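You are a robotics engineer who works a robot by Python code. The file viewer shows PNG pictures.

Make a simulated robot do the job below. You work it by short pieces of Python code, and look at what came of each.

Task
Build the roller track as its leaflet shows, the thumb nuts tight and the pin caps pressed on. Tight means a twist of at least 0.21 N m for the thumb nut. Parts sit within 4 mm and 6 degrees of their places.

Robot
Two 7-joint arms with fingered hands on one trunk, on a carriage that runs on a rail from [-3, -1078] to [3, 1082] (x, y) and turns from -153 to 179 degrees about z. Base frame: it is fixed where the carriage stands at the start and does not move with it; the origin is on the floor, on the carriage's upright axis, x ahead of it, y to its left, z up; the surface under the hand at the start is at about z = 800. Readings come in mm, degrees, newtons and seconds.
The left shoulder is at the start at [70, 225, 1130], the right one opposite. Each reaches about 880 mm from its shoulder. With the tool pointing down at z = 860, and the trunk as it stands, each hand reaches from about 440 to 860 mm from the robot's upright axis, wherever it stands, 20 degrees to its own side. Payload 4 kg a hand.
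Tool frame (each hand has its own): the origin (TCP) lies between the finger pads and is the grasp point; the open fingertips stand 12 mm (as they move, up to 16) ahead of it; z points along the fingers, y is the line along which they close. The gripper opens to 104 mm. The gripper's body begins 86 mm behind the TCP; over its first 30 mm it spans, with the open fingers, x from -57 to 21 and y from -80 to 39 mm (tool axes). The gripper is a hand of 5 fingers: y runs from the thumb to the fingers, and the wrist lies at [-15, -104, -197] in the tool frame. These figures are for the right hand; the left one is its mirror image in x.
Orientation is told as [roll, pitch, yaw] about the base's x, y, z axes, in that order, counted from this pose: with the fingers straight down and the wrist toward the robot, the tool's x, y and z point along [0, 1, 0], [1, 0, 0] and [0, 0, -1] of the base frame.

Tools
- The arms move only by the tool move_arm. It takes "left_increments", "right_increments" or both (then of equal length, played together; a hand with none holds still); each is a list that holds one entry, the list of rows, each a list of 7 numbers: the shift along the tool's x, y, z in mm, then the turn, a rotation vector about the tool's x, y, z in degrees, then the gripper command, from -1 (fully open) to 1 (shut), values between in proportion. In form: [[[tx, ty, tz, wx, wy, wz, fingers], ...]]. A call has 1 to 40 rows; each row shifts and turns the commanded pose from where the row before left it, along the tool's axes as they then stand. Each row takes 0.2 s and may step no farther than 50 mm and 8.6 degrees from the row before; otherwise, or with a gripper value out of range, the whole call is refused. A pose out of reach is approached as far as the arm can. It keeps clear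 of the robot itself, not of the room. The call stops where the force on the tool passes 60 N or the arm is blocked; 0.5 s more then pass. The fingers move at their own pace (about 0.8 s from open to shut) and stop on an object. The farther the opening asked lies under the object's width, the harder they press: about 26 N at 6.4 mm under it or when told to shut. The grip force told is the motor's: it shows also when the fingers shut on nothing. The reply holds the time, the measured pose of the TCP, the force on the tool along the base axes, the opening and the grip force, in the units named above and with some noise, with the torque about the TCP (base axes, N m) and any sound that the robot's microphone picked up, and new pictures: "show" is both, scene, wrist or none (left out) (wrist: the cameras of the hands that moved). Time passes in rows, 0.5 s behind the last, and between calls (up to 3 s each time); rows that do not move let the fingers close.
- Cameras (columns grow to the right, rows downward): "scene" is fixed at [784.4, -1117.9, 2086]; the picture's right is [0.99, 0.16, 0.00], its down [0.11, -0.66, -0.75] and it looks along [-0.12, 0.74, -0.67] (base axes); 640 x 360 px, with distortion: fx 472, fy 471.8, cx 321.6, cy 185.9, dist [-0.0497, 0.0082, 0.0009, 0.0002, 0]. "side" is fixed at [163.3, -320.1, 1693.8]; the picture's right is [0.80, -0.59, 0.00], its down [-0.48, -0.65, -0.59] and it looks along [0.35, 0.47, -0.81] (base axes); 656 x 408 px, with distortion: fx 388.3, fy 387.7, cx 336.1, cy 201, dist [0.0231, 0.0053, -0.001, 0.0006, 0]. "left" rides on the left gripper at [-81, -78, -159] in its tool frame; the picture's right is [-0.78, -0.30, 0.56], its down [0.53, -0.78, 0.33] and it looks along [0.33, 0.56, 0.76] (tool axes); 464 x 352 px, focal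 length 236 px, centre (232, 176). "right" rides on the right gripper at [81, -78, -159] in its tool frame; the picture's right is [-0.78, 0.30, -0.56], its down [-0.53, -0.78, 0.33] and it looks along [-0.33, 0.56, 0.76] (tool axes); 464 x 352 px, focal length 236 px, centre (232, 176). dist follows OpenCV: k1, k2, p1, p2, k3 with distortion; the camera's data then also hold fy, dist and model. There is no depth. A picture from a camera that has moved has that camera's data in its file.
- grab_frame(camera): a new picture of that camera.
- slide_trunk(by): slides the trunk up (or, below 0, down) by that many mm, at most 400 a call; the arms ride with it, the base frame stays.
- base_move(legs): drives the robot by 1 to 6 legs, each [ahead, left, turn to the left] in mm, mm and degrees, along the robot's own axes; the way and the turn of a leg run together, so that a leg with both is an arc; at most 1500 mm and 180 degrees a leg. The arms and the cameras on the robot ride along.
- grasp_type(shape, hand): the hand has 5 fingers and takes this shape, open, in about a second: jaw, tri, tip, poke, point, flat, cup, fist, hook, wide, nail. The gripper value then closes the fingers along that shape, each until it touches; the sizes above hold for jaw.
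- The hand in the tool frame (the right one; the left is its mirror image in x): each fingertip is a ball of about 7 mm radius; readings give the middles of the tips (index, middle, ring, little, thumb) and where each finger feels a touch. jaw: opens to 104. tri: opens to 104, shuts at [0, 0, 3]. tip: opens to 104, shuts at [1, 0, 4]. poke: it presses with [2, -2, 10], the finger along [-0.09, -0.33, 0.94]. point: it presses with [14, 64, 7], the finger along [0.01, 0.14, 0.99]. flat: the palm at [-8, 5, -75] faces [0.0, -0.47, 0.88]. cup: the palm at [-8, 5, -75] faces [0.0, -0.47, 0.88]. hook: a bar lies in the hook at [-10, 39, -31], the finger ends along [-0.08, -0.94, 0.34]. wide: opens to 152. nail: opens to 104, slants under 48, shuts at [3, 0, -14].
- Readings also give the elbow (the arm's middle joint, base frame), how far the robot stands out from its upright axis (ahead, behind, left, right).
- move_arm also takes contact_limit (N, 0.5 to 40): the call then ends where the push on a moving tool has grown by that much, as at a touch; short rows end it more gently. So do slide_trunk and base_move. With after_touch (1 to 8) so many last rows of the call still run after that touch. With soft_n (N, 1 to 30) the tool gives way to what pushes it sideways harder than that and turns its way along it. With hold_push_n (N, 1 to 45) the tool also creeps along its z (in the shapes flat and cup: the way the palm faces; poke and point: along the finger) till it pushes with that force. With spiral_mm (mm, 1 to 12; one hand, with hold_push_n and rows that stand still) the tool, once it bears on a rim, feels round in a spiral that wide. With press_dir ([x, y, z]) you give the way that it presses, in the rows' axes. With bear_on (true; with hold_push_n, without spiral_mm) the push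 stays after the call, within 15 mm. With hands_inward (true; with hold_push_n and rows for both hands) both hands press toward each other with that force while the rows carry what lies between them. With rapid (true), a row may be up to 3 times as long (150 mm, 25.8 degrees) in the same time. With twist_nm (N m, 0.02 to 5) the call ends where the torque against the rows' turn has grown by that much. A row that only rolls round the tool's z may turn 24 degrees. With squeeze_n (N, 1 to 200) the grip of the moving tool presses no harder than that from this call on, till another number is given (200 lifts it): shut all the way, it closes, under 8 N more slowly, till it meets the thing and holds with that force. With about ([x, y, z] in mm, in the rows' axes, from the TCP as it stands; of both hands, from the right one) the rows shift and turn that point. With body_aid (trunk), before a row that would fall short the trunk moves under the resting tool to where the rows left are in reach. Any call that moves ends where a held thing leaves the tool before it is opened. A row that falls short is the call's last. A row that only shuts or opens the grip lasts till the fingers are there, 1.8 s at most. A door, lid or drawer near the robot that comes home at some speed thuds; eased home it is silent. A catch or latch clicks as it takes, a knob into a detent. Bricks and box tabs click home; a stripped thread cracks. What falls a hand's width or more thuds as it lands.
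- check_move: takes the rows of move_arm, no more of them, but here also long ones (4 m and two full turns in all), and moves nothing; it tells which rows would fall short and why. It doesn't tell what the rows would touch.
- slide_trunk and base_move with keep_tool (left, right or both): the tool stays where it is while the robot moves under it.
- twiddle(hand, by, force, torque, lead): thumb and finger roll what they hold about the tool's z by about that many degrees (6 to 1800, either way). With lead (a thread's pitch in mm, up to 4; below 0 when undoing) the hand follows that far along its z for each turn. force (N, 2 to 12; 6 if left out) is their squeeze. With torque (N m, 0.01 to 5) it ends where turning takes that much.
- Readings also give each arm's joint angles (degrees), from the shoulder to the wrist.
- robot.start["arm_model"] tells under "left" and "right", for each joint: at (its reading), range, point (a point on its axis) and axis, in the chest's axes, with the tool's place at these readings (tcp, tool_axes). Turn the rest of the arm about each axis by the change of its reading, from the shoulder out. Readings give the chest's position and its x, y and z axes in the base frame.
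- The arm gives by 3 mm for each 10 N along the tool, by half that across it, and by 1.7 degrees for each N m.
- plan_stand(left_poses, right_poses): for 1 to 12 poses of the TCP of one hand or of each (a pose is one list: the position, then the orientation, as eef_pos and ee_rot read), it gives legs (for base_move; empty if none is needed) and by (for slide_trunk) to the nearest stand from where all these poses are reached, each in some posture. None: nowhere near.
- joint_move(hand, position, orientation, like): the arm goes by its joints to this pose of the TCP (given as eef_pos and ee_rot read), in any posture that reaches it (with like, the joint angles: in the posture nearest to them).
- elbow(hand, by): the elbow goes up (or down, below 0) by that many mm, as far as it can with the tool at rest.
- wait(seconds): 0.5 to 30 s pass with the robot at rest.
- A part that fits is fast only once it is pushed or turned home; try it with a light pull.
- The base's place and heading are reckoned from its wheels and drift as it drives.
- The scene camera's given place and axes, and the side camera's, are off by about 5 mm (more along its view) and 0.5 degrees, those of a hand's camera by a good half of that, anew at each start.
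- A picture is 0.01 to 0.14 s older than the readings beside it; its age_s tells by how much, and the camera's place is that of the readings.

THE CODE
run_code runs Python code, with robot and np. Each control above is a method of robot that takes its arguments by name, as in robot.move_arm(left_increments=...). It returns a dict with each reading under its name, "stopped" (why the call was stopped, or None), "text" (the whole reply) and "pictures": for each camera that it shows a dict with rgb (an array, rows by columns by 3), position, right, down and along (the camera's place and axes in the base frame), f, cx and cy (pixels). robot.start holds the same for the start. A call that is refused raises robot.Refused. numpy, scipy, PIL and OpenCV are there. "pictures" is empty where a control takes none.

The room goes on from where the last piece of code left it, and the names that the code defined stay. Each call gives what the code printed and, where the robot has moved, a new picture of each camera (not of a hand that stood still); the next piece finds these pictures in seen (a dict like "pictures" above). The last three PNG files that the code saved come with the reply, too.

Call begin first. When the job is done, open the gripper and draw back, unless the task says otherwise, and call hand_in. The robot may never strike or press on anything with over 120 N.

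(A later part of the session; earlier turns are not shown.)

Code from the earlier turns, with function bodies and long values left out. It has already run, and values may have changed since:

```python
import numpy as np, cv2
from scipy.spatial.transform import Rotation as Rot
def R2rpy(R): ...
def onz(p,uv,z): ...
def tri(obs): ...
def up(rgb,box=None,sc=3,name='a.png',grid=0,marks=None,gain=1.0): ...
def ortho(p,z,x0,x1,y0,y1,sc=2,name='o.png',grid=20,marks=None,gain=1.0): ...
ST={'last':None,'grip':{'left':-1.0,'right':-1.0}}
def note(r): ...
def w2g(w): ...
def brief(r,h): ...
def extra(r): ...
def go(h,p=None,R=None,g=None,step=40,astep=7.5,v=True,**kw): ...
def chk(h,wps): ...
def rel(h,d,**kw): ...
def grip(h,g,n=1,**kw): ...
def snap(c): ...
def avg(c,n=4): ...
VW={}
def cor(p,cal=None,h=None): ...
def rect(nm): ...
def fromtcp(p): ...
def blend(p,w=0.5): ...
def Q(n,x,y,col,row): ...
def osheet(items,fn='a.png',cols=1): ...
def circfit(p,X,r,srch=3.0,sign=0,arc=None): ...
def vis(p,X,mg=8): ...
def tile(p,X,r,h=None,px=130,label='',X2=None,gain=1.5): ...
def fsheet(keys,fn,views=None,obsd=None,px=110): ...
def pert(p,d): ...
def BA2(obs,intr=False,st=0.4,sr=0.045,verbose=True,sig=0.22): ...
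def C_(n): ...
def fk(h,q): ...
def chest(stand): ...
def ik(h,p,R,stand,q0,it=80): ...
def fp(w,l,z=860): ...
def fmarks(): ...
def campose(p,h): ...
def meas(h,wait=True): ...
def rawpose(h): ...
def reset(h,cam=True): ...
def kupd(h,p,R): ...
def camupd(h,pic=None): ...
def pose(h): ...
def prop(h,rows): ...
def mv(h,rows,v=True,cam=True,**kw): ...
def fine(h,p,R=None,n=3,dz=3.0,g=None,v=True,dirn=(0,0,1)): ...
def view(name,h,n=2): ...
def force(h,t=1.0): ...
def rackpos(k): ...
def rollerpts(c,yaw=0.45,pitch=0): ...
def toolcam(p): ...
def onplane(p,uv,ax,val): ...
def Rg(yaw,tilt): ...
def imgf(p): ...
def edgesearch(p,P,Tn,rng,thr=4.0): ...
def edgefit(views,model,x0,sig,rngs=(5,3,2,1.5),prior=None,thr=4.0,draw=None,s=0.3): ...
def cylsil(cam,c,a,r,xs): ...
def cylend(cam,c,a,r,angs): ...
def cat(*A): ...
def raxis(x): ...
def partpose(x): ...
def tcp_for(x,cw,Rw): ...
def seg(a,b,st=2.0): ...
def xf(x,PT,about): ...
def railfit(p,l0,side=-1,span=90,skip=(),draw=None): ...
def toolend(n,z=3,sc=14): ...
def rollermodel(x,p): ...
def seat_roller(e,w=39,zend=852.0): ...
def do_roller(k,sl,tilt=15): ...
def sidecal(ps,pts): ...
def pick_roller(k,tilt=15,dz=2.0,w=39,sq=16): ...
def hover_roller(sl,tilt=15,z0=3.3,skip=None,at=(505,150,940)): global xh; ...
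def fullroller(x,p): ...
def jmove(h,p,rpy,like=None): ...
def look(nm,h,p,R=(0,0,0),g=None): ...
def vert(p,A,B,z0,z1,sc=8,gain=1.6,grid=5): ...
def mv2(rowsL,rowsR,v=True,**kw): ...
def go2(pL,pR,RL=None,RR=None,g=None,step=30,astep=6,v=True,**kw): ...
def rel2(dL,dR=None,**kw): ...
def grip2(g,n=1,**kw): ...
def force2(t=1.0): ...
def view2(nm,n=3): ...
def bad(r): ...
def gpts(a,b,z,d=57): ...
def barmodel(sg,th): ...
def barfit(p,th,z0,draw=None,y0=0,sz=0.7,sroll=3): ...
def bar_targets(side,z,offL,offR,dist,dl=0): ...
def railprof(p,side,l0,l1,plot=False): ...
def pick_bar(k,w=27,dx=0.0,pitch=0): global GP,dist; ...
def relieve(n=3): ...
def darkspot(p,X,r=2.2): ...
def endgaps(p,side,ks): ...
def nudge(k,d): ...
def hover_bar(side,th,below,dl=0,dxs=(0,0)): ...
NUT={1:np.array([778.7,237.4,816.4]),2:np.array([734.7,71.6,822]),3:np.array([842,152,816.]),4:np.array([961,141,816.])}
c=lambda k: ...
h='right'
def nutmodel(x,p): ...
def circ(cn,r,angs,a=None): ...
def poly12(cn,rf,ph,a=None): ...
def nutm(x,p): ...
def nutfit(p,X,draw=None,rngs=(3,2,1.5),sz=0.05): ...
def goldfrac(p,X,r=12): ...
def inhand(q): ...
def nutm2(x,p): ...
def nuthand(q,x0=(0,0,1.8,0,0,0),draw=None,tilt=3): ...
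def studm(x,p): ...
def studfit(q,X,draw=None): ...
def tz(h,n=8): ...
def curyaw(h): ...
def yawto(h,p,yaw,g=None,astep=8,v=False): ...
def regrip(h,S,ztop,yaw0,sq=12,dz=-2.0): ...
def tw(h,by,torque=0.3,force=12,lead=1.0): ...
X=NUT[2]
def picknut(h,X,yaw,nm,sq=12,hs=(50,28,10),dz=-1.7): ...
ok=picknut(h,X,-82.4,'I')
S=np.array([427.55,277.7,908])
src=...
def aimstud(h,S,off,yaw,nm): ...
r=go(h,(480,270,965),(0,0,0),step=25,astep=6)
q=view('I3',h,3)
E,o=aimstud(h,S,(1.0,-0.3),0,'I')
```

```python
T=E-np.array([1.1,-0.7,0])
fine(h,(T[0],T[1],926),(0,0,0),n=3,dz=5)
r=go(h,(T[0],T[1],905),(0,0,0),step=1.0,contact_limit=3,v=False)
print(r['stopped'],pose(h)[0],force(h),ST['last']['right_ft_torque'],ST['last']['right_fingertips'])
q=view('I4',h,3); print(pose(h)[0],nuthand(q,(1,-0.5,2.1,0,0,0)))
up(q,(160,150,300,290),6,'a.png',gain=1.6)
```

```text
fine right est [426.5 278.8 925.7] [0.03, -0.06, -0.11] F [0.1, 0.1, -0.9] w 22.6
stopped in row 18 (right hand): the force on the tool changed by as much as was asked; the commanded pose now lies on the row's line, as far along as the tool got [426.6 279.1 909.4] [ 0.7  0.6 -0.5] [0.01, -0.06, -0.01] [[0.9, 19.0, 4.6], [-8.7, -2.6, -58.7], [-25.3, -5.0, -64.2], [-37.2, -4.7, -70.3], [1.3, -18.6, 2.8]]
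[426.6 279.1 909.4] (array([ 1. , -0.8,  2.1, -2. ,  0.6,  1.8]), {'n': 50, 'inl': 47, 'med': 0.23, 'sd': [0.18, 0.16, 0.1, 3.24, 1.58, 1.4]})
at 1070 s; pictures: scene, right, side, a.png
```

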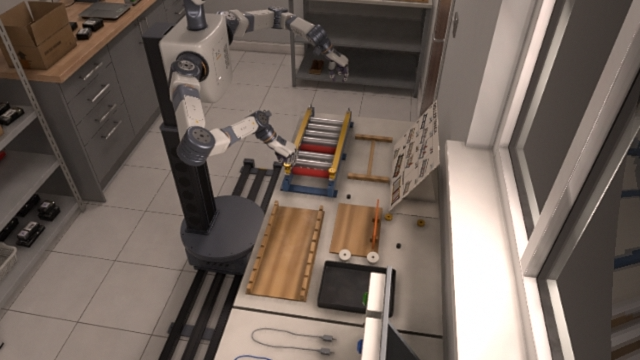

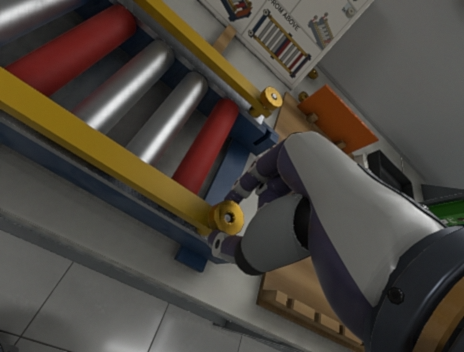

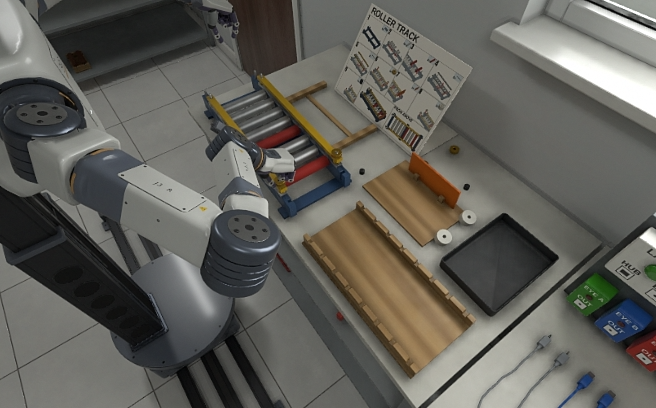

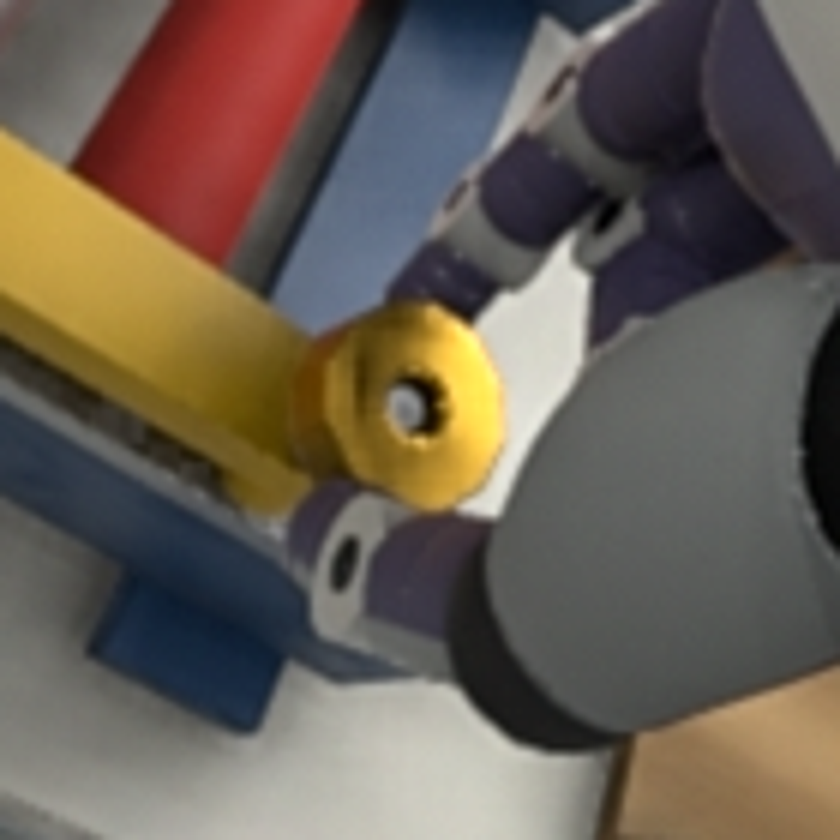

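```python
r=mv(h,[[0,0,0,0,0,0,1]]*3+[[0,0,0,0,0,6,1]]*10,hold_push_n=2.5,twist_nm=0.12,about=[-0.7,1.0,0]); print(tz(h,3))
r=grip(h,w2g(40),2,v=False)
r=yawto(h,(427.6,278.0,909.3),0)
q=view('I5',h,3); print(nutfit(q,[427.6,278,911.6]))
r=grip(h,w2g(33),1,v=False)
r=tw(h,480,torque=0.1,force=8,lead=1.0)
q2=view('I6',h,3); print(nutfit(q2,[427.6,278,910.5]))
osheet([up(a,(190,180,270,260),9,None,gain=1.4) for a in(q,q2)],'a.png',cols=2)
```

```text
t=1073.2 right pos=[428.0, 280.5, 909.7] rot=[-0.2, 0.3, -59.7] F=[-2.6, -0.8, 0.5] T=[-0.02, 0.03, 0.04] w=22.1 gf=12.5 stop=None est [427.7 279.9 909. ] right_touch: [[0.9, 14.6, 3.9], -, -, -, [-0.5, -13.5, 3.7]]
([-0.013, -0.003, 0.03], [-0.9, -0.6, 1.8])
(array([427.9, 278.4, 911.6,  -5.4,  14.4]), {'n': 57, 'inl': 49, 'med': 0.29, 'sd': [0.16, 0.15, 0.05, 3.24, 0.11]})
twiddle t=1106.4 right pos=[427.4, 277.5, 907.7] rot=[-0.3, -0.2, -0.2] F=[0.3, 0.1, 0.2] T=[0.01, 0.01, -0.02] w=29.9 gf=0.0 stop=None | lmf: [-0.1, 0.06, -0.01] | right_mean force: [-0.34, -0.1, 0.22] | fingers rolled: 483.0 | strokes: 12
(array([427.1, 279.1, 910.5,   9.6,  14.3]), {'n': 60, 'inl': 47, 'med': 0.23, 'sd': [0.16, 0.16, 0.05, 3.03, 0.11]})
at 1107 s; pictures: scene, right, side, a.png
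```

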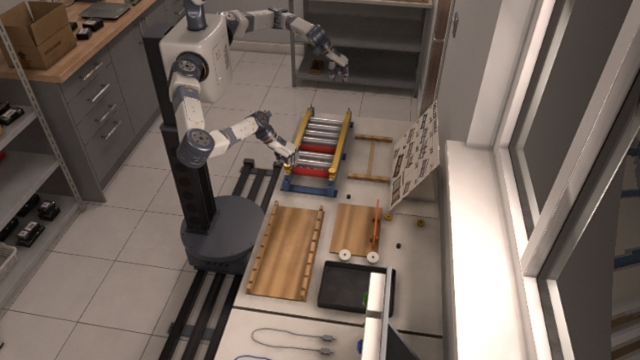

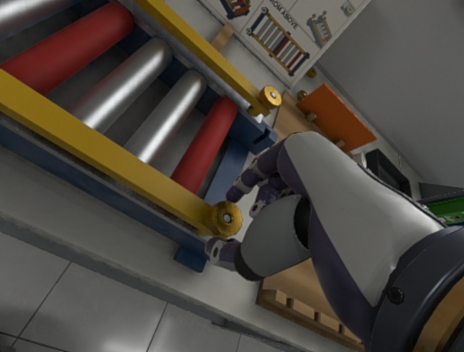

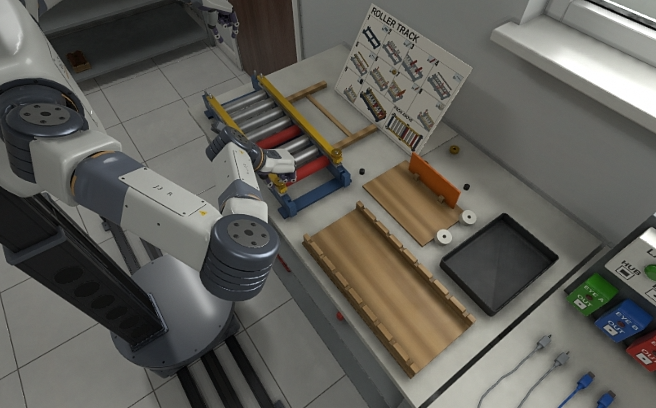

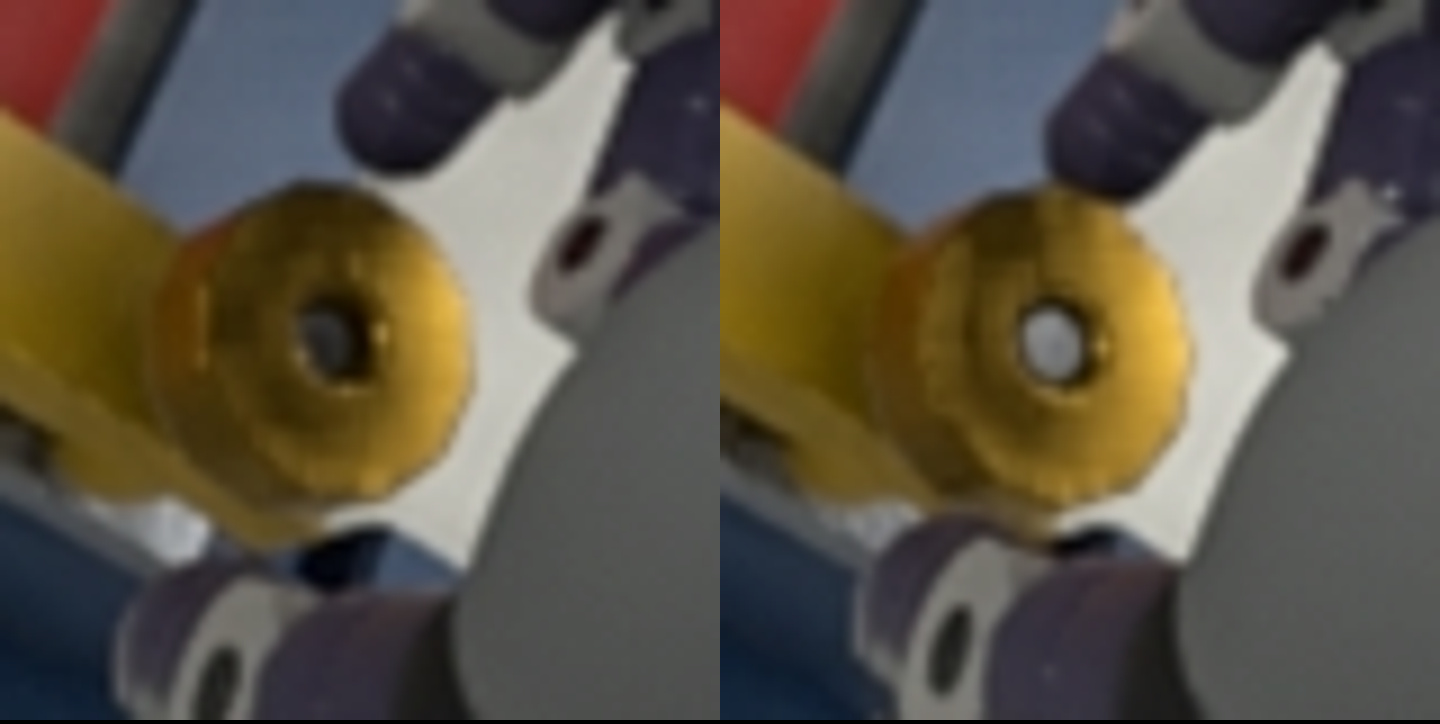

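```python
ims=[]
for k in range(3):
    r=tw(h,480,torque=0.1,force=8,lead=1.0)
    q2=view('I7',h,3); ims.append(up(q2,(190,180,270,260),7,None,gain=1.4))
    if r['stopped'] or 'rolled: 48' not in r['text']: break
osheet(ims,'a.png',cols=3)
```

```text
twiddle t=1133.6 right pos=[427.0, 277.4, 906.3] rot=[-0.3, -0.2, -0.2] F=[-0.1, -0.3, 0.2] T=[0.02, -0.05, 0.02] w=24.9 gf=0.0 stop=None | lmf: [0.05, -0.01, -0.07] | right_mean force: [-0.39, -0.2, 0.21] | fingers rolled: 484.0 | strokes: 12
twiddle t=1147.3 right pos=[426.9, 277.1, 906.4] rot=[-0.3, -0.3, -0.2] F=[-0.7, 0.6, -0.8] T=[-0.01, -0.01, 0.04] w=33.3 gf=0.0 stop=the twist at the wrist rose to the torque asked for | lmf: [0.23, -0.27, -0.23] | right_mean force: [0.18, -0.15, 0.21] | fingers rolled: 202.0 | strokes: 5 | stopped: the twist at the wrist rose to the torque asked for
at 1148 s; pictures: scene, side, a.png
```

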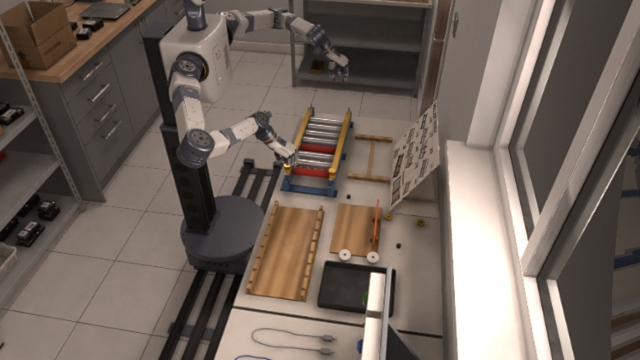

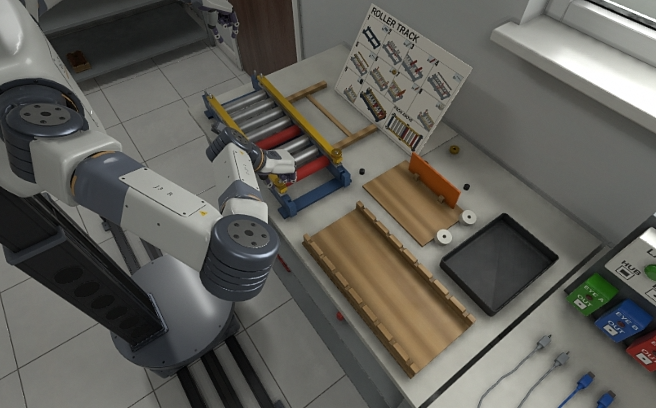

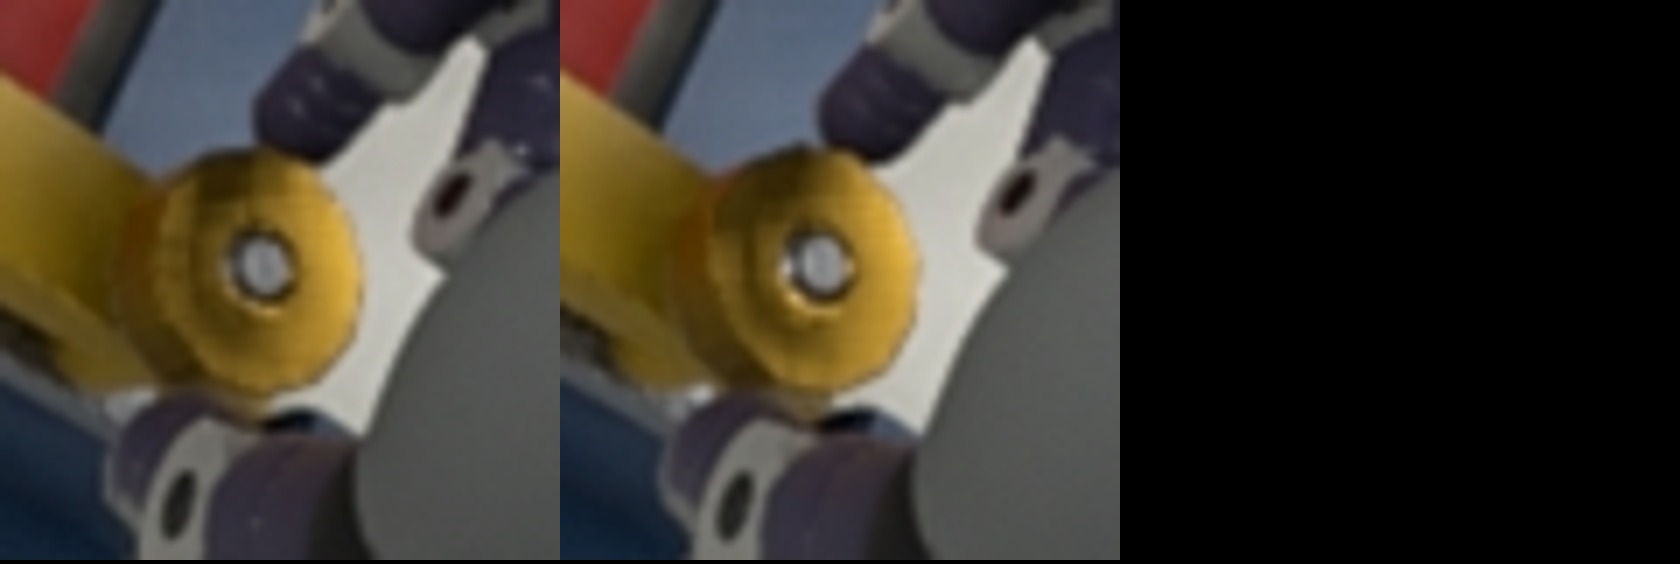

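```python
src='''
def snd(r): return [l for l in r['text'].split('\\n') if 'sound' in l.lower()]
def totri(h,S,yaw0):
    grip(h,w2g(44),2,v=False); rel(h,(0,0,44),step=15,v=False); yawto(h,(S[0],S[1],950),yaw0)
    r=note(robot.grasp_type(shape='tri',hand=h)); reset(h); ST['grip'][h]=-1
    grip(h,w2g(44),2,v=False); q=view('tmp',h,3); x,i=nutfit(q,[S[0],S[1],907.6]); print('nut from above',x,i['med'],i['inl'])
    yaw=yaw0+((x[3]-yaw0+15)%30-15)
    r=go(h,(S[0],S[1],916),(0,0,yaw),step=10,contact_limit=4,v=False)
    if bad(r): print('!!',r['stopped'],extra(r)); return None
    r=go(h,(S[0],S[1],906.4),(0,0,yaw),step=3,contact_limit=4,v=False)
    if bad(r): print('!!',r['stopped'],extra(r)); return None
    return yaw
def tritight(h,S,yaw0,nrows=25,tw=0.27):
    r=yawto(h,(S[0],S[1],906.4),yaw0)
    qa=view('tmpa',h,4); x,i=nutfit(qa,[S[0],S[1],907.6]); print('before',x,i['med'],i['inl'])
    yaw=yaw0+((x[3]-yaw0+15)%30-15); c=0.5*(x[:2]+np.array(S[:2]))
    r=yawto(h,(c[0],c[1],906.4),yaw)
    grip(h,w2g(33),1,v=False); r=grip(h,1,2,squeeze_n=200,v=False); T0=tz(h,4); print('gripped',T0,r.get(h+'_touch'))
    y0=curyaw(h)
    r=mv(h,[[0,0,0,0,0,2,1]]*nrows,twist_nm=float(np.clip(tw-T0[0][2],0.2,0.33)),v=False); T=tz(h,8)
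    print('turned',round(y0-curyaw(h),1),'torque',T,bool(r['stopped']),snd(r),pose(h)[0],ST['last'].get(h+'_touch'))
    grip(h,w2g(44),2,v=False); r=yawto(h,(S[0],S[1],906.4),yaw0)
    qb=view('tmpb',h,4); x,i=nutfit(qb,[S[0],S[1],907.6]); print('after',x,i['med'],i['inl'])
    return T[0][2],qa,qb
'''
exec(src); open('lib6.py','a').write(src)
S=np.array([427.6,278.0,908])
y=totri(h,S,15)
if y is not None:
    t,qa,qb=tritight(h,S,15)
    osheet([ortho(q,907.6,S[0]-22,S[0]+22,S[1]-22,S[1]+22,12,None,10,gain=1.4) for q in(qa,qb)],'a.png',cols=3)
```

```text
nut from above [427.3 278.9 907.6 -12.8  14.2] 0.16 55
before [427.8 278.9 907.6 -12.2  14.3] 0.11 53
gripped ([0.0, 0.017, 0.112], [-2.0, -0.6, -0.1]) [[7.5, 14.1, 3.6], [-8.5, 12.0, 3.2], None, None, [1.0, -13.4, 2.5]]
turned 19.1 torque ([0.006, -0.002, 0.19], [-0.5, 0.0, -0.0]) True [] [426.  277.3 906.4] [[6.4, 13.3, 3.2], [-9.2, 12.8, 3.6], None, None, [6.8, -11.3, 2.2]]
after [426.5 279.1 907.6   1.6  14.2] 0.14 52
at 1174 s; pictures: scene, right, side, a.png
```

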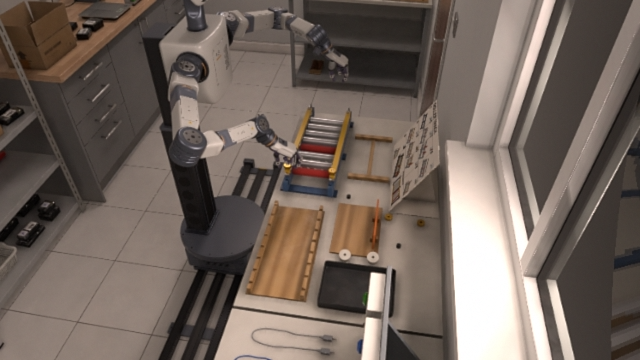

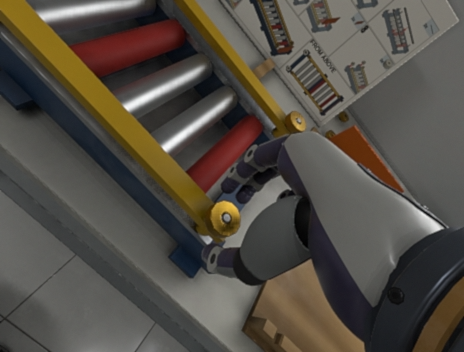

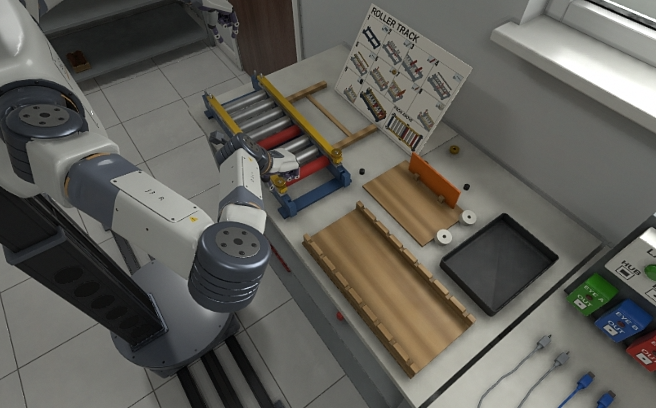

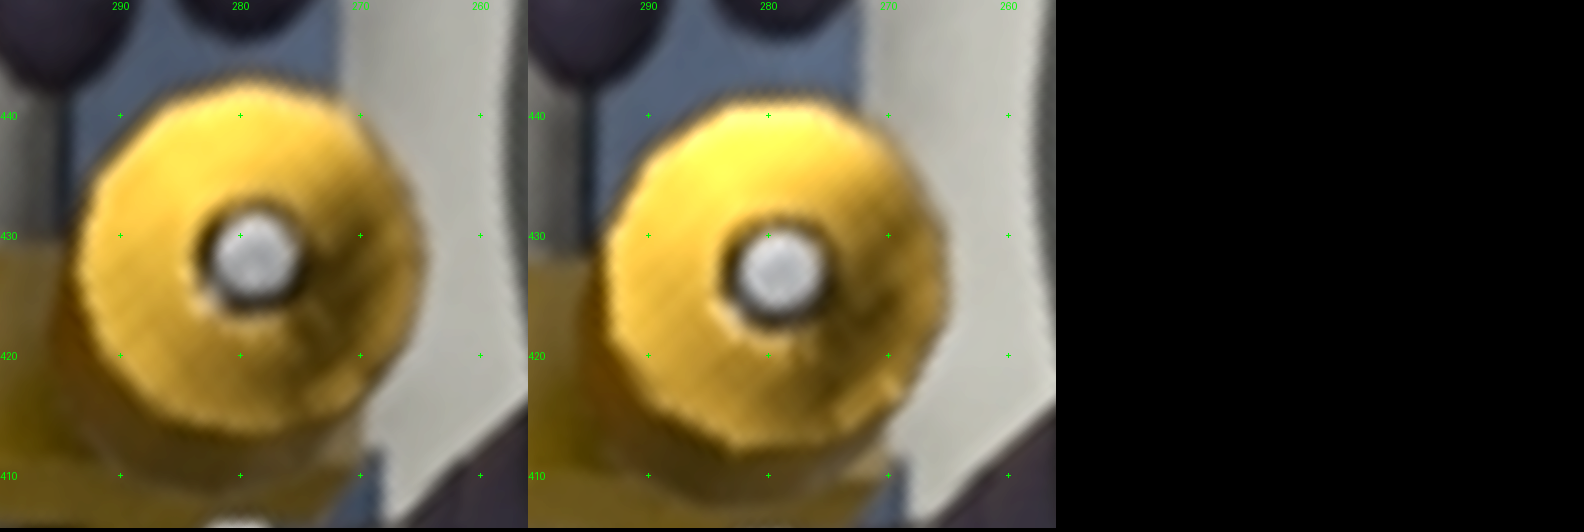

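```python
S=np.array([427.2,278.8,908])
t,qa,qb=tritight(h,S,15)
ims=[qa,qb]
if t<0.28:
    t,qa,qb=tritight(h,S,15); ims.append(qb)
osheet([ortho(q,907.6,S[0]-22,S[0]+22,S[1]-22,S[1]+22,12,None,10,gain=1.4) for q in ims],'a.png',cols=3)
```

```text
before [426.4 279.9 907.6   1.8  14.3] 0.11 52
gripped ([0.005, -0.005, -0.062], [0.6, 0.9, 0.0]) [[6.7, 11.5, 4.2], [-7.4, 13.1, 3.1], None, None, [-1.6, -14.6, 2.0]]
turned 24.5 torque ([-0.015, -0.03, 0.261], [2.4, 3.2, -0.0]) True [] [428.6 282.2 906.3] [[5.5, 10.4, 3.3], [-10.0, 14.0, 4.6], None, None, [-0.4, -13.1, 2.4]]
after [427.5 279.7 907.6  -3.2  14.2] 0.13 53
before [427.7 279.3 907.6  -3.6  14.2] 0.13 54
gripped ([0.008, -0.023, 0.055], [-2.2, 1.6, 0.0]) [[6.1, 12.1, 4.0], [-7.9, 14.3, 4.3], None, None, [-0.3, -12.2, 2.1]]
turned 16.2 torque ([0.006, 0.008, 0.326], [-1.0, 2.5, -0.1]) True [] [426.2 280.9 906.7] [[5.9, 12.2, 3.0], [-7.1, 14.1, 2.5], None, None, [1.0, -12.9, 3.3]]
after [426.6 279.2 907.6  -4.7  14.2] 0.15 53
at 1209 s; pictures: scene, side, a.png
```

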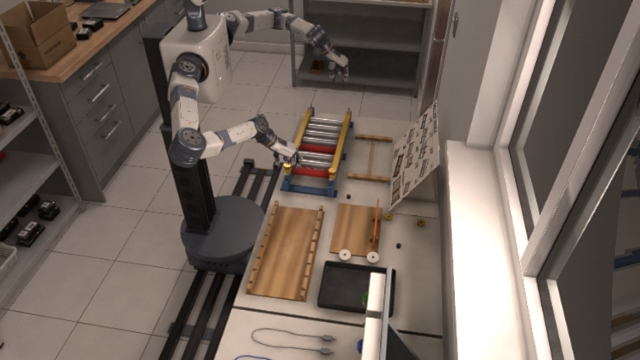

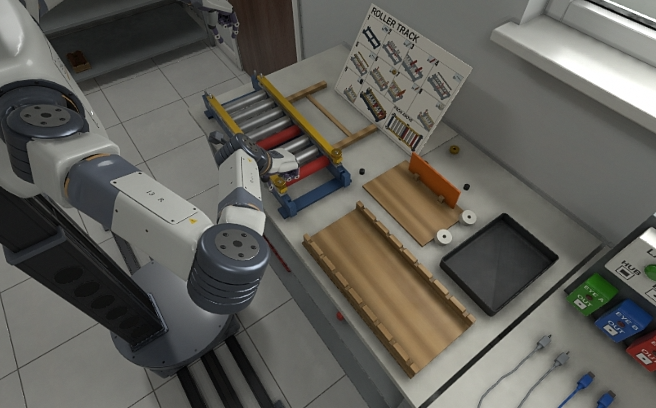

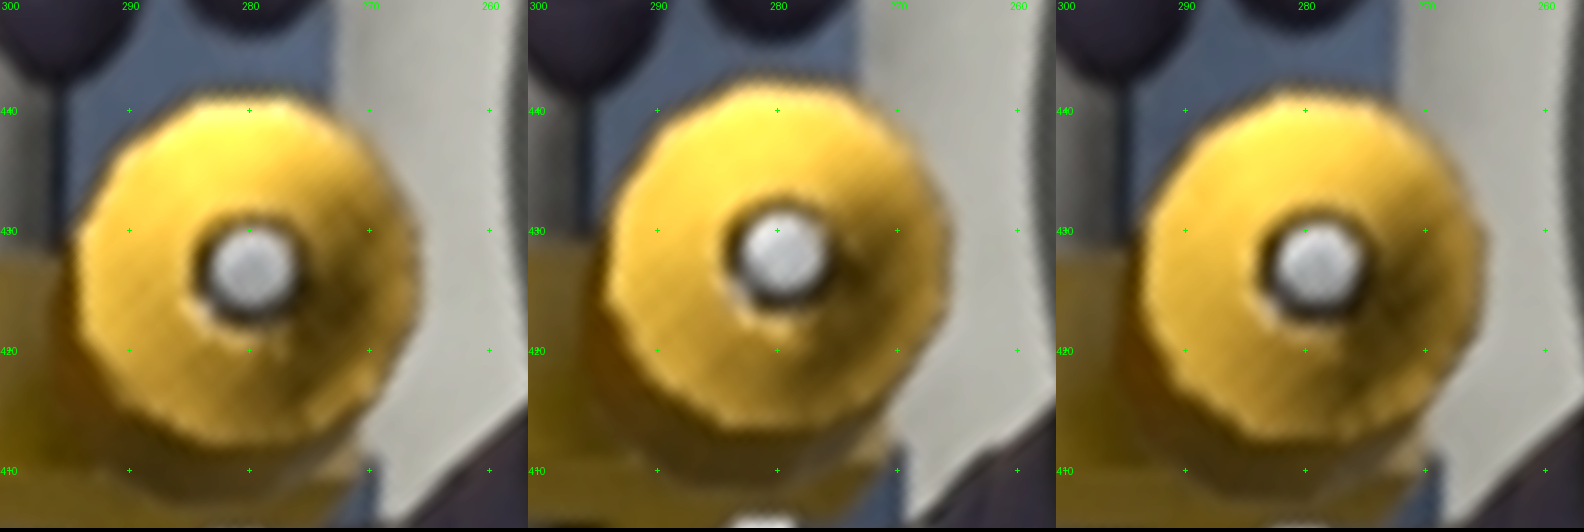

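```python
r=rel(h,(0,0,70),step=15,v=False)
r=go(h,(540,180,1020),(0,0,0),step=25,v=False)
r=note(robot.grasp_type(shape='tip',hand=h)); reset(h); ST['grip'][h]=-1
r=grip(h,w2g(44),2,v=False,squeeze_n=12)
s=cor(dict(avg('side',4),hand='side')); sc_=avg('scene',4)
up(s,(380,0,656,280),4,'a.png',grid=20); up(sc_,(350,80,520,280),6,'b.png',grid=20)
```

```text
at 1215 s; pictures: scene, right, side, a.png, b.png
```

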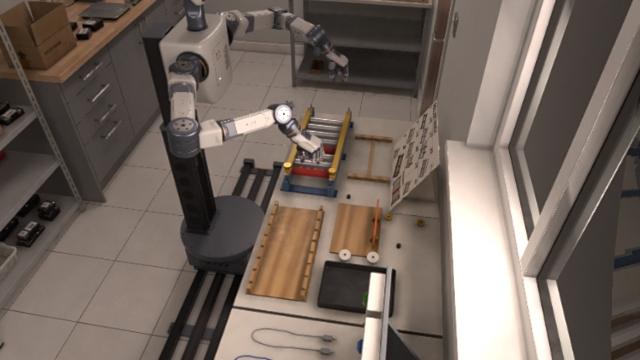

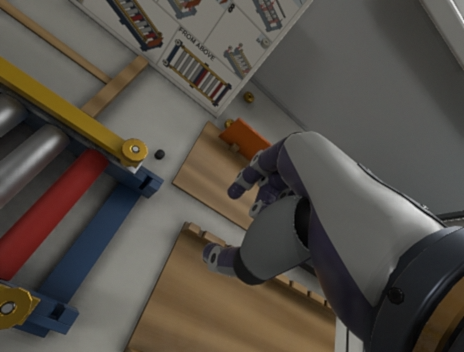

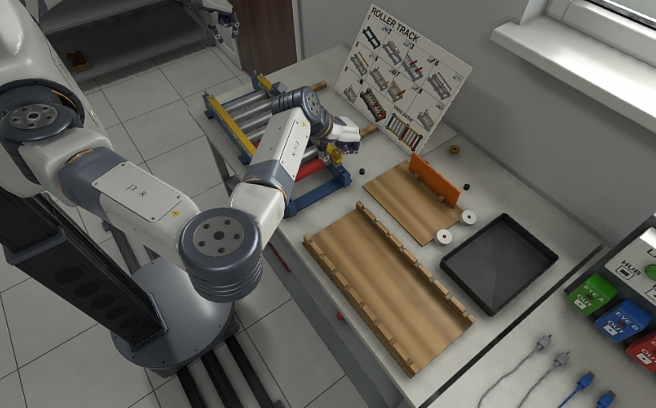

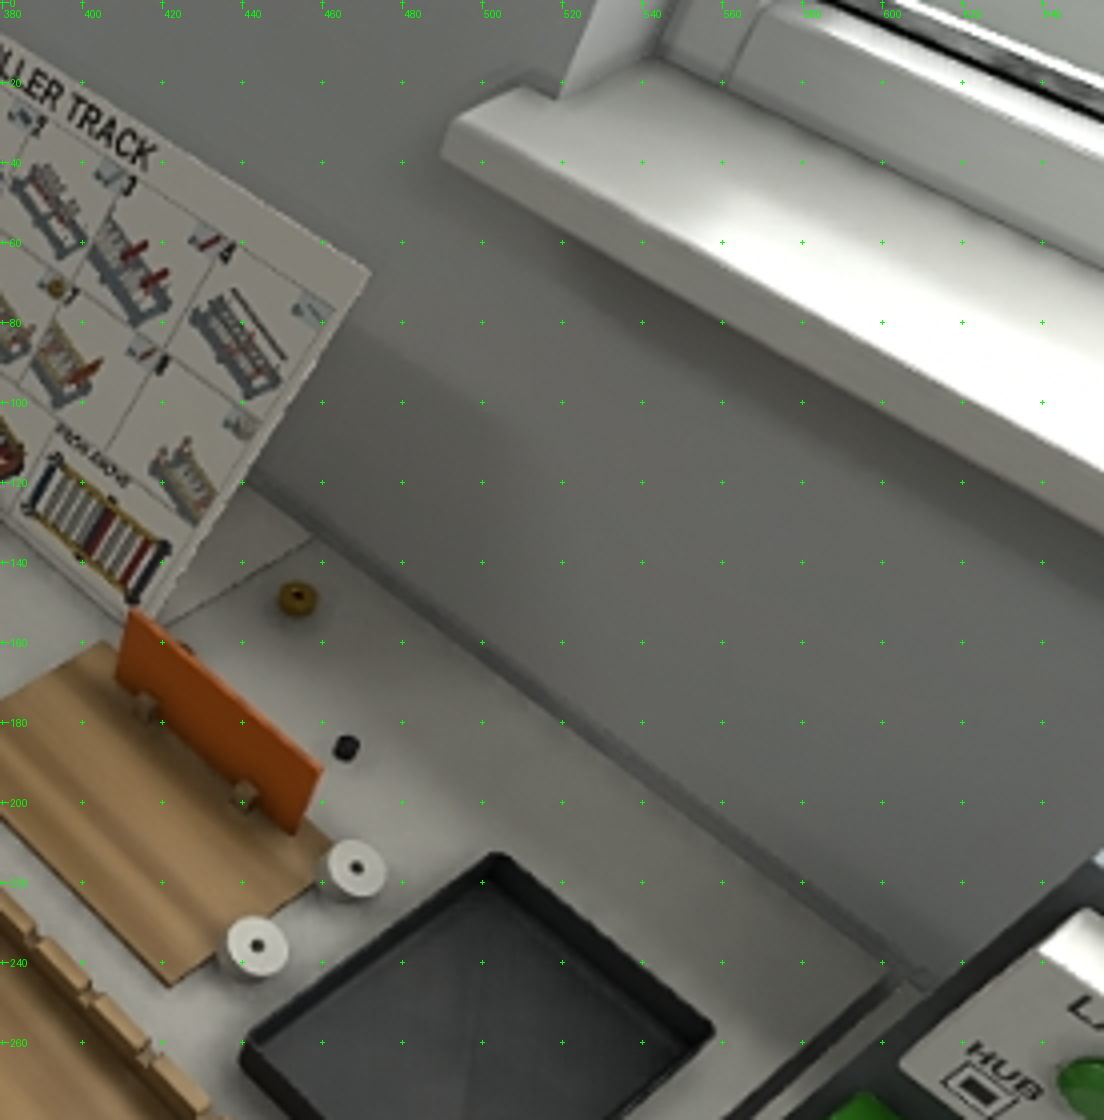

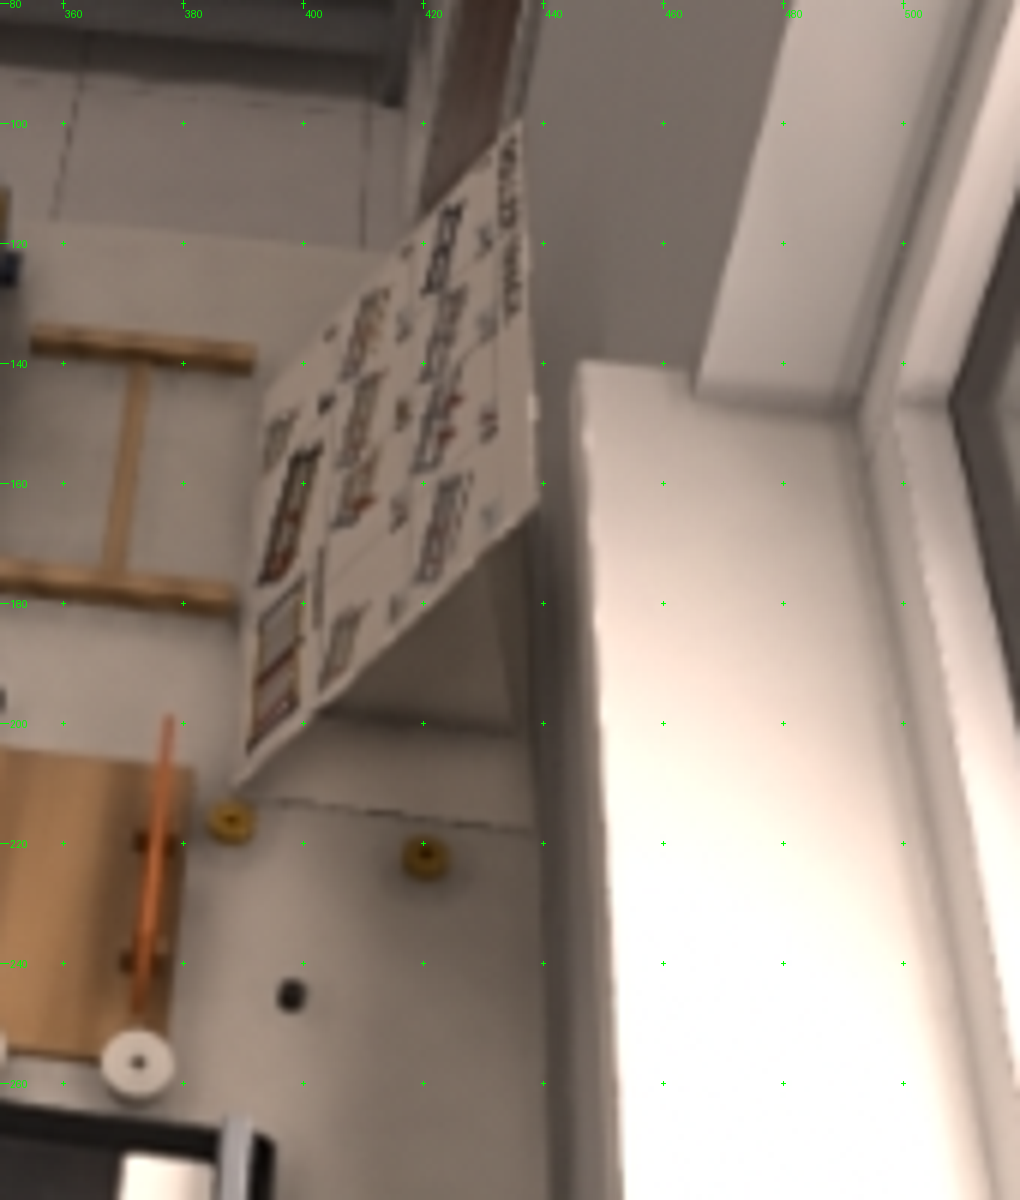

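```python
print('sill front top corner',tri([(s,(493.5,30)),(sc_,(446,140))]))
print('wall at reveal',tri([(s,(519.5,24)),(sc_,(465,144))]))
print('leaflet top corner',tri([(s,(472,67)),(sc_,(439,163))]))
print('sill front edge',[onplane(s,uv,np.array([0,0,1205.]),np.array([0,0,1.])) if False else onz(s,uv,tri([(s,(493.5,30)),(sc_,(446,140))])[0][2]) for uv in[(570,72),(650,114)]])
print('leaflet foot corner',tri([(C_('L10'),(253,125)),(C_('L12'),(333.5,114)),(C_('L14'),(284,143)),(C_('H1'),(210,172))]))
x,i=nutfit([C_(k) for k in['I1','I50','I28','I10','Ia']],[842,152,816.3],'b.png');print('n3',x,i)
for k in['R10','R1','R11','R2','L9','L14']:
    print(k,nutfit(C_(k),[961,141,816.3]))
osheet([up(C_(k),None,2,None,gain=1.3) for k in['I1','Ia']],'a.png',cols=2)
```

```text
sill front top corner (array([ 982.3,  159.6, 1184.7]), [1.6, 1.6])
wall at reveal (array([1039. ,  133.9, 1192.9]), [3.0, 3.0])
leaflet top corner (array([ 978.8,  180.4, 1073.7]), [0.4, 0.4])
sill front edge [array([ 980.3,  -45.1, 1184.7]), array([ 983.5, -211.9, 1184.7])]
leaflet foot corner (array([838.2, 184.5, 806.7]), [0.3, 0.6, 0.4, 1.0])
n3 [840.5 150.8 816.3  -2.8  14.2] {'n': 247, 'inl': 156, 'med': 0.48, 'sd': [0.06, 0.05, 0.05, 1.2, 0.05]}
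R10 (array([960.1, 138.5, 816.3,   1.8,  14.4]), {'n': 56, 'inl': 39, 'med': 0.15, 'sd': [0.4, 0.33, 0.05, 5.58, 0.21]})
R1 (array([959.6, 138.4, 816.3, -10. ,  14.4]), {'n': 56, 'inl': 43, 'med': 0.16, 'sd': [0.43, 0.29, 0.05, 5.87, 0.21]})
R11 (array([959.4, 139.1, 816.3,   0.7,  14.4]), {'n': 63, 'inl': 55, 'med': 0.13, 'sd': [0.45, 0.39, 0.05, 6.8, 0.22]})
R2 (array([959.1, 140.2, 816.3,  -9.2,  14.4]), {'n': 62, 'inl': 52, 'med': 0.19, 'sd': [0.55, 0.39, 0.05, 6.96, 0.24]})
L9 (array([960.5, 140.3, 816.3,  10.7,  14.3]), {'n': 59, 'inl': 52, 'med': 0.08, 'sd': [0.34, 0.25, 0.05, 5.08, 0.18]})
L14 (array([959.4, 139.8, 816.3,  -8.6,  14.5]), {'n': 62, 'inl': 56, 'med': 0.14, 'sd': [0.51, 0.35, 0.05, 6.7, 0.23]})
at 1215 s; pictures: a.png
```

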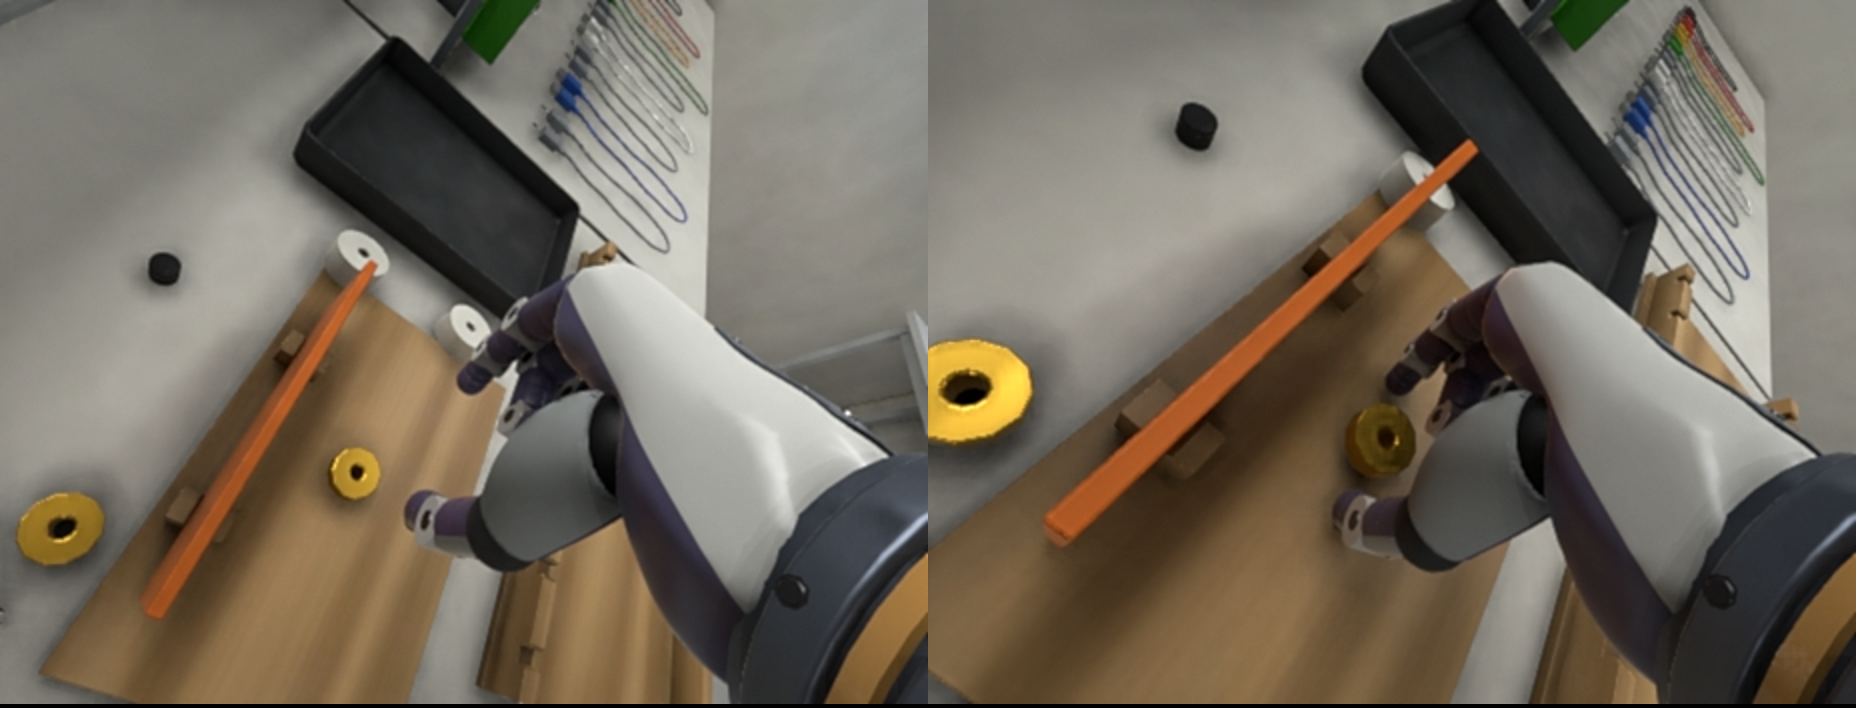

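```python
NUT[3]=np.array([840.5,150.8,816.3]);NUT[4]=np.array([959.7,139.3,816.3])
print('shelf foot',onz(sc_,(293,85),0),onz(sc_,(415,96),0))
q0=ST['last']['right_joint angles']; print(q0,[ (j['range']) for j in robot.start['arm_model']['right']['joints']] if 'joints' in robot.start['arm_model']['right'] else robot.start['arm_model']['right'].keys())
for st in [(170,65,1090),(170,55,1090),(220,55,1090),(120,65,1090),(170,72,1060),(170,60,1040)]:
    print(st)
    for p,yw in [((800,130,980),10),((930,125,900),10),((959.7,139.3,880),10),((959.7,139.3,814.5),10),((959.7,139.3,814.5),0)]:
        q,e,m,el=ik('right',p,(0,0,yw),st,q0); print('  ',p,yw,np.round(q),np.round(e,1),np.round(m),np.round(el))
```

```text
shelf foot [ -51.9 2455.6    0. ] [1005.8 2443.5    0. ]
[81.9, 71.1, -88.0, 115.4, 57.2, -61.0, 51.6] dict_keys(['at', 'range', 'point', 'axis', 'slides', 'tcp', 'tool_axes'])
(170, 65, 1090)
   (800, 130, 980) 10 [ 72. 117. -67.  95.  77. -66.  38.] 0.0 30.0 [ 459. -112. 1141.]
   (930, 125, 900) 10 [ 67.  98. -71.  57.  84. -53.  19.] 0.0 49.0 [ 532.  -26. 1107.]
   (959.7, 139.3, 880) 10 [ 64.  89. -66.  44.  84. -52.  12.] 0.0 42.0 [ 552.   17. 1087.]
   (959.7, 139.3, 814.5) 10 [ 50.  87. -65.  41.  92. -42.  12.] 0.0 39.0 [ 555.   27. 1072.]
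   (959.7, 139.3, 814.5) 0 [ 52.  86. -66.  44.  81. -45.  30.] 0.0 42.0 [ 555.   28. 1072.]
(170, 55, 1090)
   (800, 130, 980) 10 [ 69. 101. -58.  93.  71. -72.  41.] 0.0 43.0 [ 479. -127. 1116.]
   (930, 125, 900) 10 [ 71.  81. -64.  54.  71. -59.  20.] 0.0 52.0 [ 537.  -37. 1076.]
   (959.7, 139.3, 880) 10 [ 73.  72. -62.  39.  70. -57.  12.] 0.0 37.0 [ 553.   13. 1063.]
   (959.7, 139.3, 814.5) 10 [ 63.  70. -60.  36.  73. -49.  12.] 0.0 34.0 [ 552.   20. 1039.]
   (959.7, 139.3, 814.5) 0 [ 65.  70. -63.  39.  65. -52.  29.] 0.0 37.0 [ 553.   22. 1040.]
(220, 55, 1090)
   (800, 130, 980) 10 [ 68. 107. -61.  92.  76. -67.  35.] 0.0 40.0 [ 452. -102. 1130.]
   (930, 125, 900) 10 [ 69.  86. -64.  53.  77. -57.  14.] 0.0 51.0 [ 526.  -10. 1082.]
   (959.7, 139.3, 880) 10 [ 70.  76. -60.  38.  75. -56.   7.] 0.0 36.0 [ 546.   39. 1066.]
   (959.7, 139.3, 814.5) 10 [ 59.  74. -58.  35.  80. -48.   6.] 0.0 33.0 [ 546.   46. 1043.]
   (959.7, 139.3, 814.5) 0 [ 61.  74. -62.  39.  71. -49.  24.] 0.0 37.0 [ 546.   46. 1045.]
(120, 65, 1090)
   (800, 130, 980) 10 [ 66. 112. -61.  95.  74. -68.  45.] 0.0 35.0 [ 483. -137. 1145.]
   (930, 125, 900) 10 [ 66.  93. -67.  58.  77. -56.  25.] 0.0 54.0 [ 543.  -52. 1097.]
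   (959.7, 139.3, 880) 10 [ 66.  84. -63.  44.  76. -55.  18.] 0.0 42.0 [ 560.   -8. 1077.]
   (959.7, 139.3, 814.5) 10 [ 54.  82. -62.  42.  82. -46.  19.] 0.0 40.0 [ 561.   -0. 1060.]
   (959.7, 139.3, 814.5) 0 [ 56.  81. -64.  44.  72. -49.  35.] 0.0 42.0 [ 562.    4. 1059.]
(170, 72, 1060)
   (800, 130, 980) 10 [ 81. 126. -68.  93.  77. -72.  32.] 0.0 21.0 [ 454.  -92. 1096.]
   (930, 125, 900) 10 [ 78. 107. -77.  57.  84. -57.  14.] 0.0 40.0 [ 526.  -10. 1081.]
   (959.7, 139.3, 880) 10 [ 74.  99. -76.  44.  88. -54.   9.] 0.0 42.0 [ 548.   31. 1074.]
   (959.7, 139.3, 814.5) 10 [ 65.  98. -87.  43. 103. -41.   8.] 0.0 41.0 [ 551.   40. 1072.]
   (959.7, 139.3, 814.5) 0 [ 58.  98. -81.  46.  92. -43.  27.] 0.0 44.0 [ 552.   42. 1077.]
(170, 60, 1040)
   (800, 130, 980) 10 [ 62. 109. -49.  91.  78. -74.  37.] 0.0 38.0 [ 472. -114. 1098.]
   (930, 125, 900) 10 [ 76.  89. -63.  55.  72. -65.  17.] 0.0 50.0 [ 537.  -28. 1042.]
   (959.7, 139.3, 880) 10 [ 77.  80. -62.  42.  70. -62.  11.] 0.0 40.0 [ 555.   17. 1033.]
   (959.7, 139.3, 814.5) 10 [ 65.  81. -62.  42.  77. -53.  13.] 0.0 40.0 [ 553.   13. 1018.]
   (959.7, 139.3, 814.5) 0 [ 66.  80. -64.  44.  68. -56.  29.] 0.0 42.0 [ 554.   15. 1018.]
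at 1215 s; pictures: none, as the robot has not moved
```

```python
src='''
def based(r):
    note(r); reset('left'); reset('right')
    print('base',r['robot x, y, heading'],'chest z',r['chest position'][2],r['stopped'],'| L',pose('left')[0],np.round(R2rpy(pose('left')[1]),1),'| R',pose('right')[0],np.round(R2rpy(pose('right')[1]),1),snd(r)); return r
def drive(y,**kw):
    b=ST['last']['robot x, y, heading']; t=np.radians(b[2]); d=y-b[1]; dx=0.00278*y-b[0] if False else 0.00278*d
    return based(robot.base_move(legs=[[float(dx*np.cos(t)+d*np.sin(t)),float(-dx*np.sin(t)+d*np.cos(t)),0]],**kw))
def turn(hd,**kw):
    b=ST['last']['robot x, y, heading']; return based(robot.base_move(legs=[[0,0,float(hd-b[2])]],**kw))
def trunk(z,keep='both'):
    kw={'keep_tool':keep} if keep else {}
    return based(robot.slide_trunk(by=float(z-ST['last']['chest position'][2]),**kw))
'''
exec(src); open('lib6.py','a').write(src)
r=drive(170)
if not r['stopped']: r=turn(60)
```

```text
base [1.9, 169.9, -0.5] chest z 1258.4 None | L [ 560.9  446.7 1016.8] [ 0.1 -0.1 -0.2] | R [ 540.2 -154.  1018.8] [-0.2  0.5  0.4] []
base [-1.8, 169.0, 58.9] chest z 1258.4 None | L [  44.5  793.3 1017.9] [ 0.1 -0.1 59.4] | R [ 550.7  470.5 1018.3] [-0.2  0.6 60. ] []
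at 1221 s; pictures: scene, right, left, side
```

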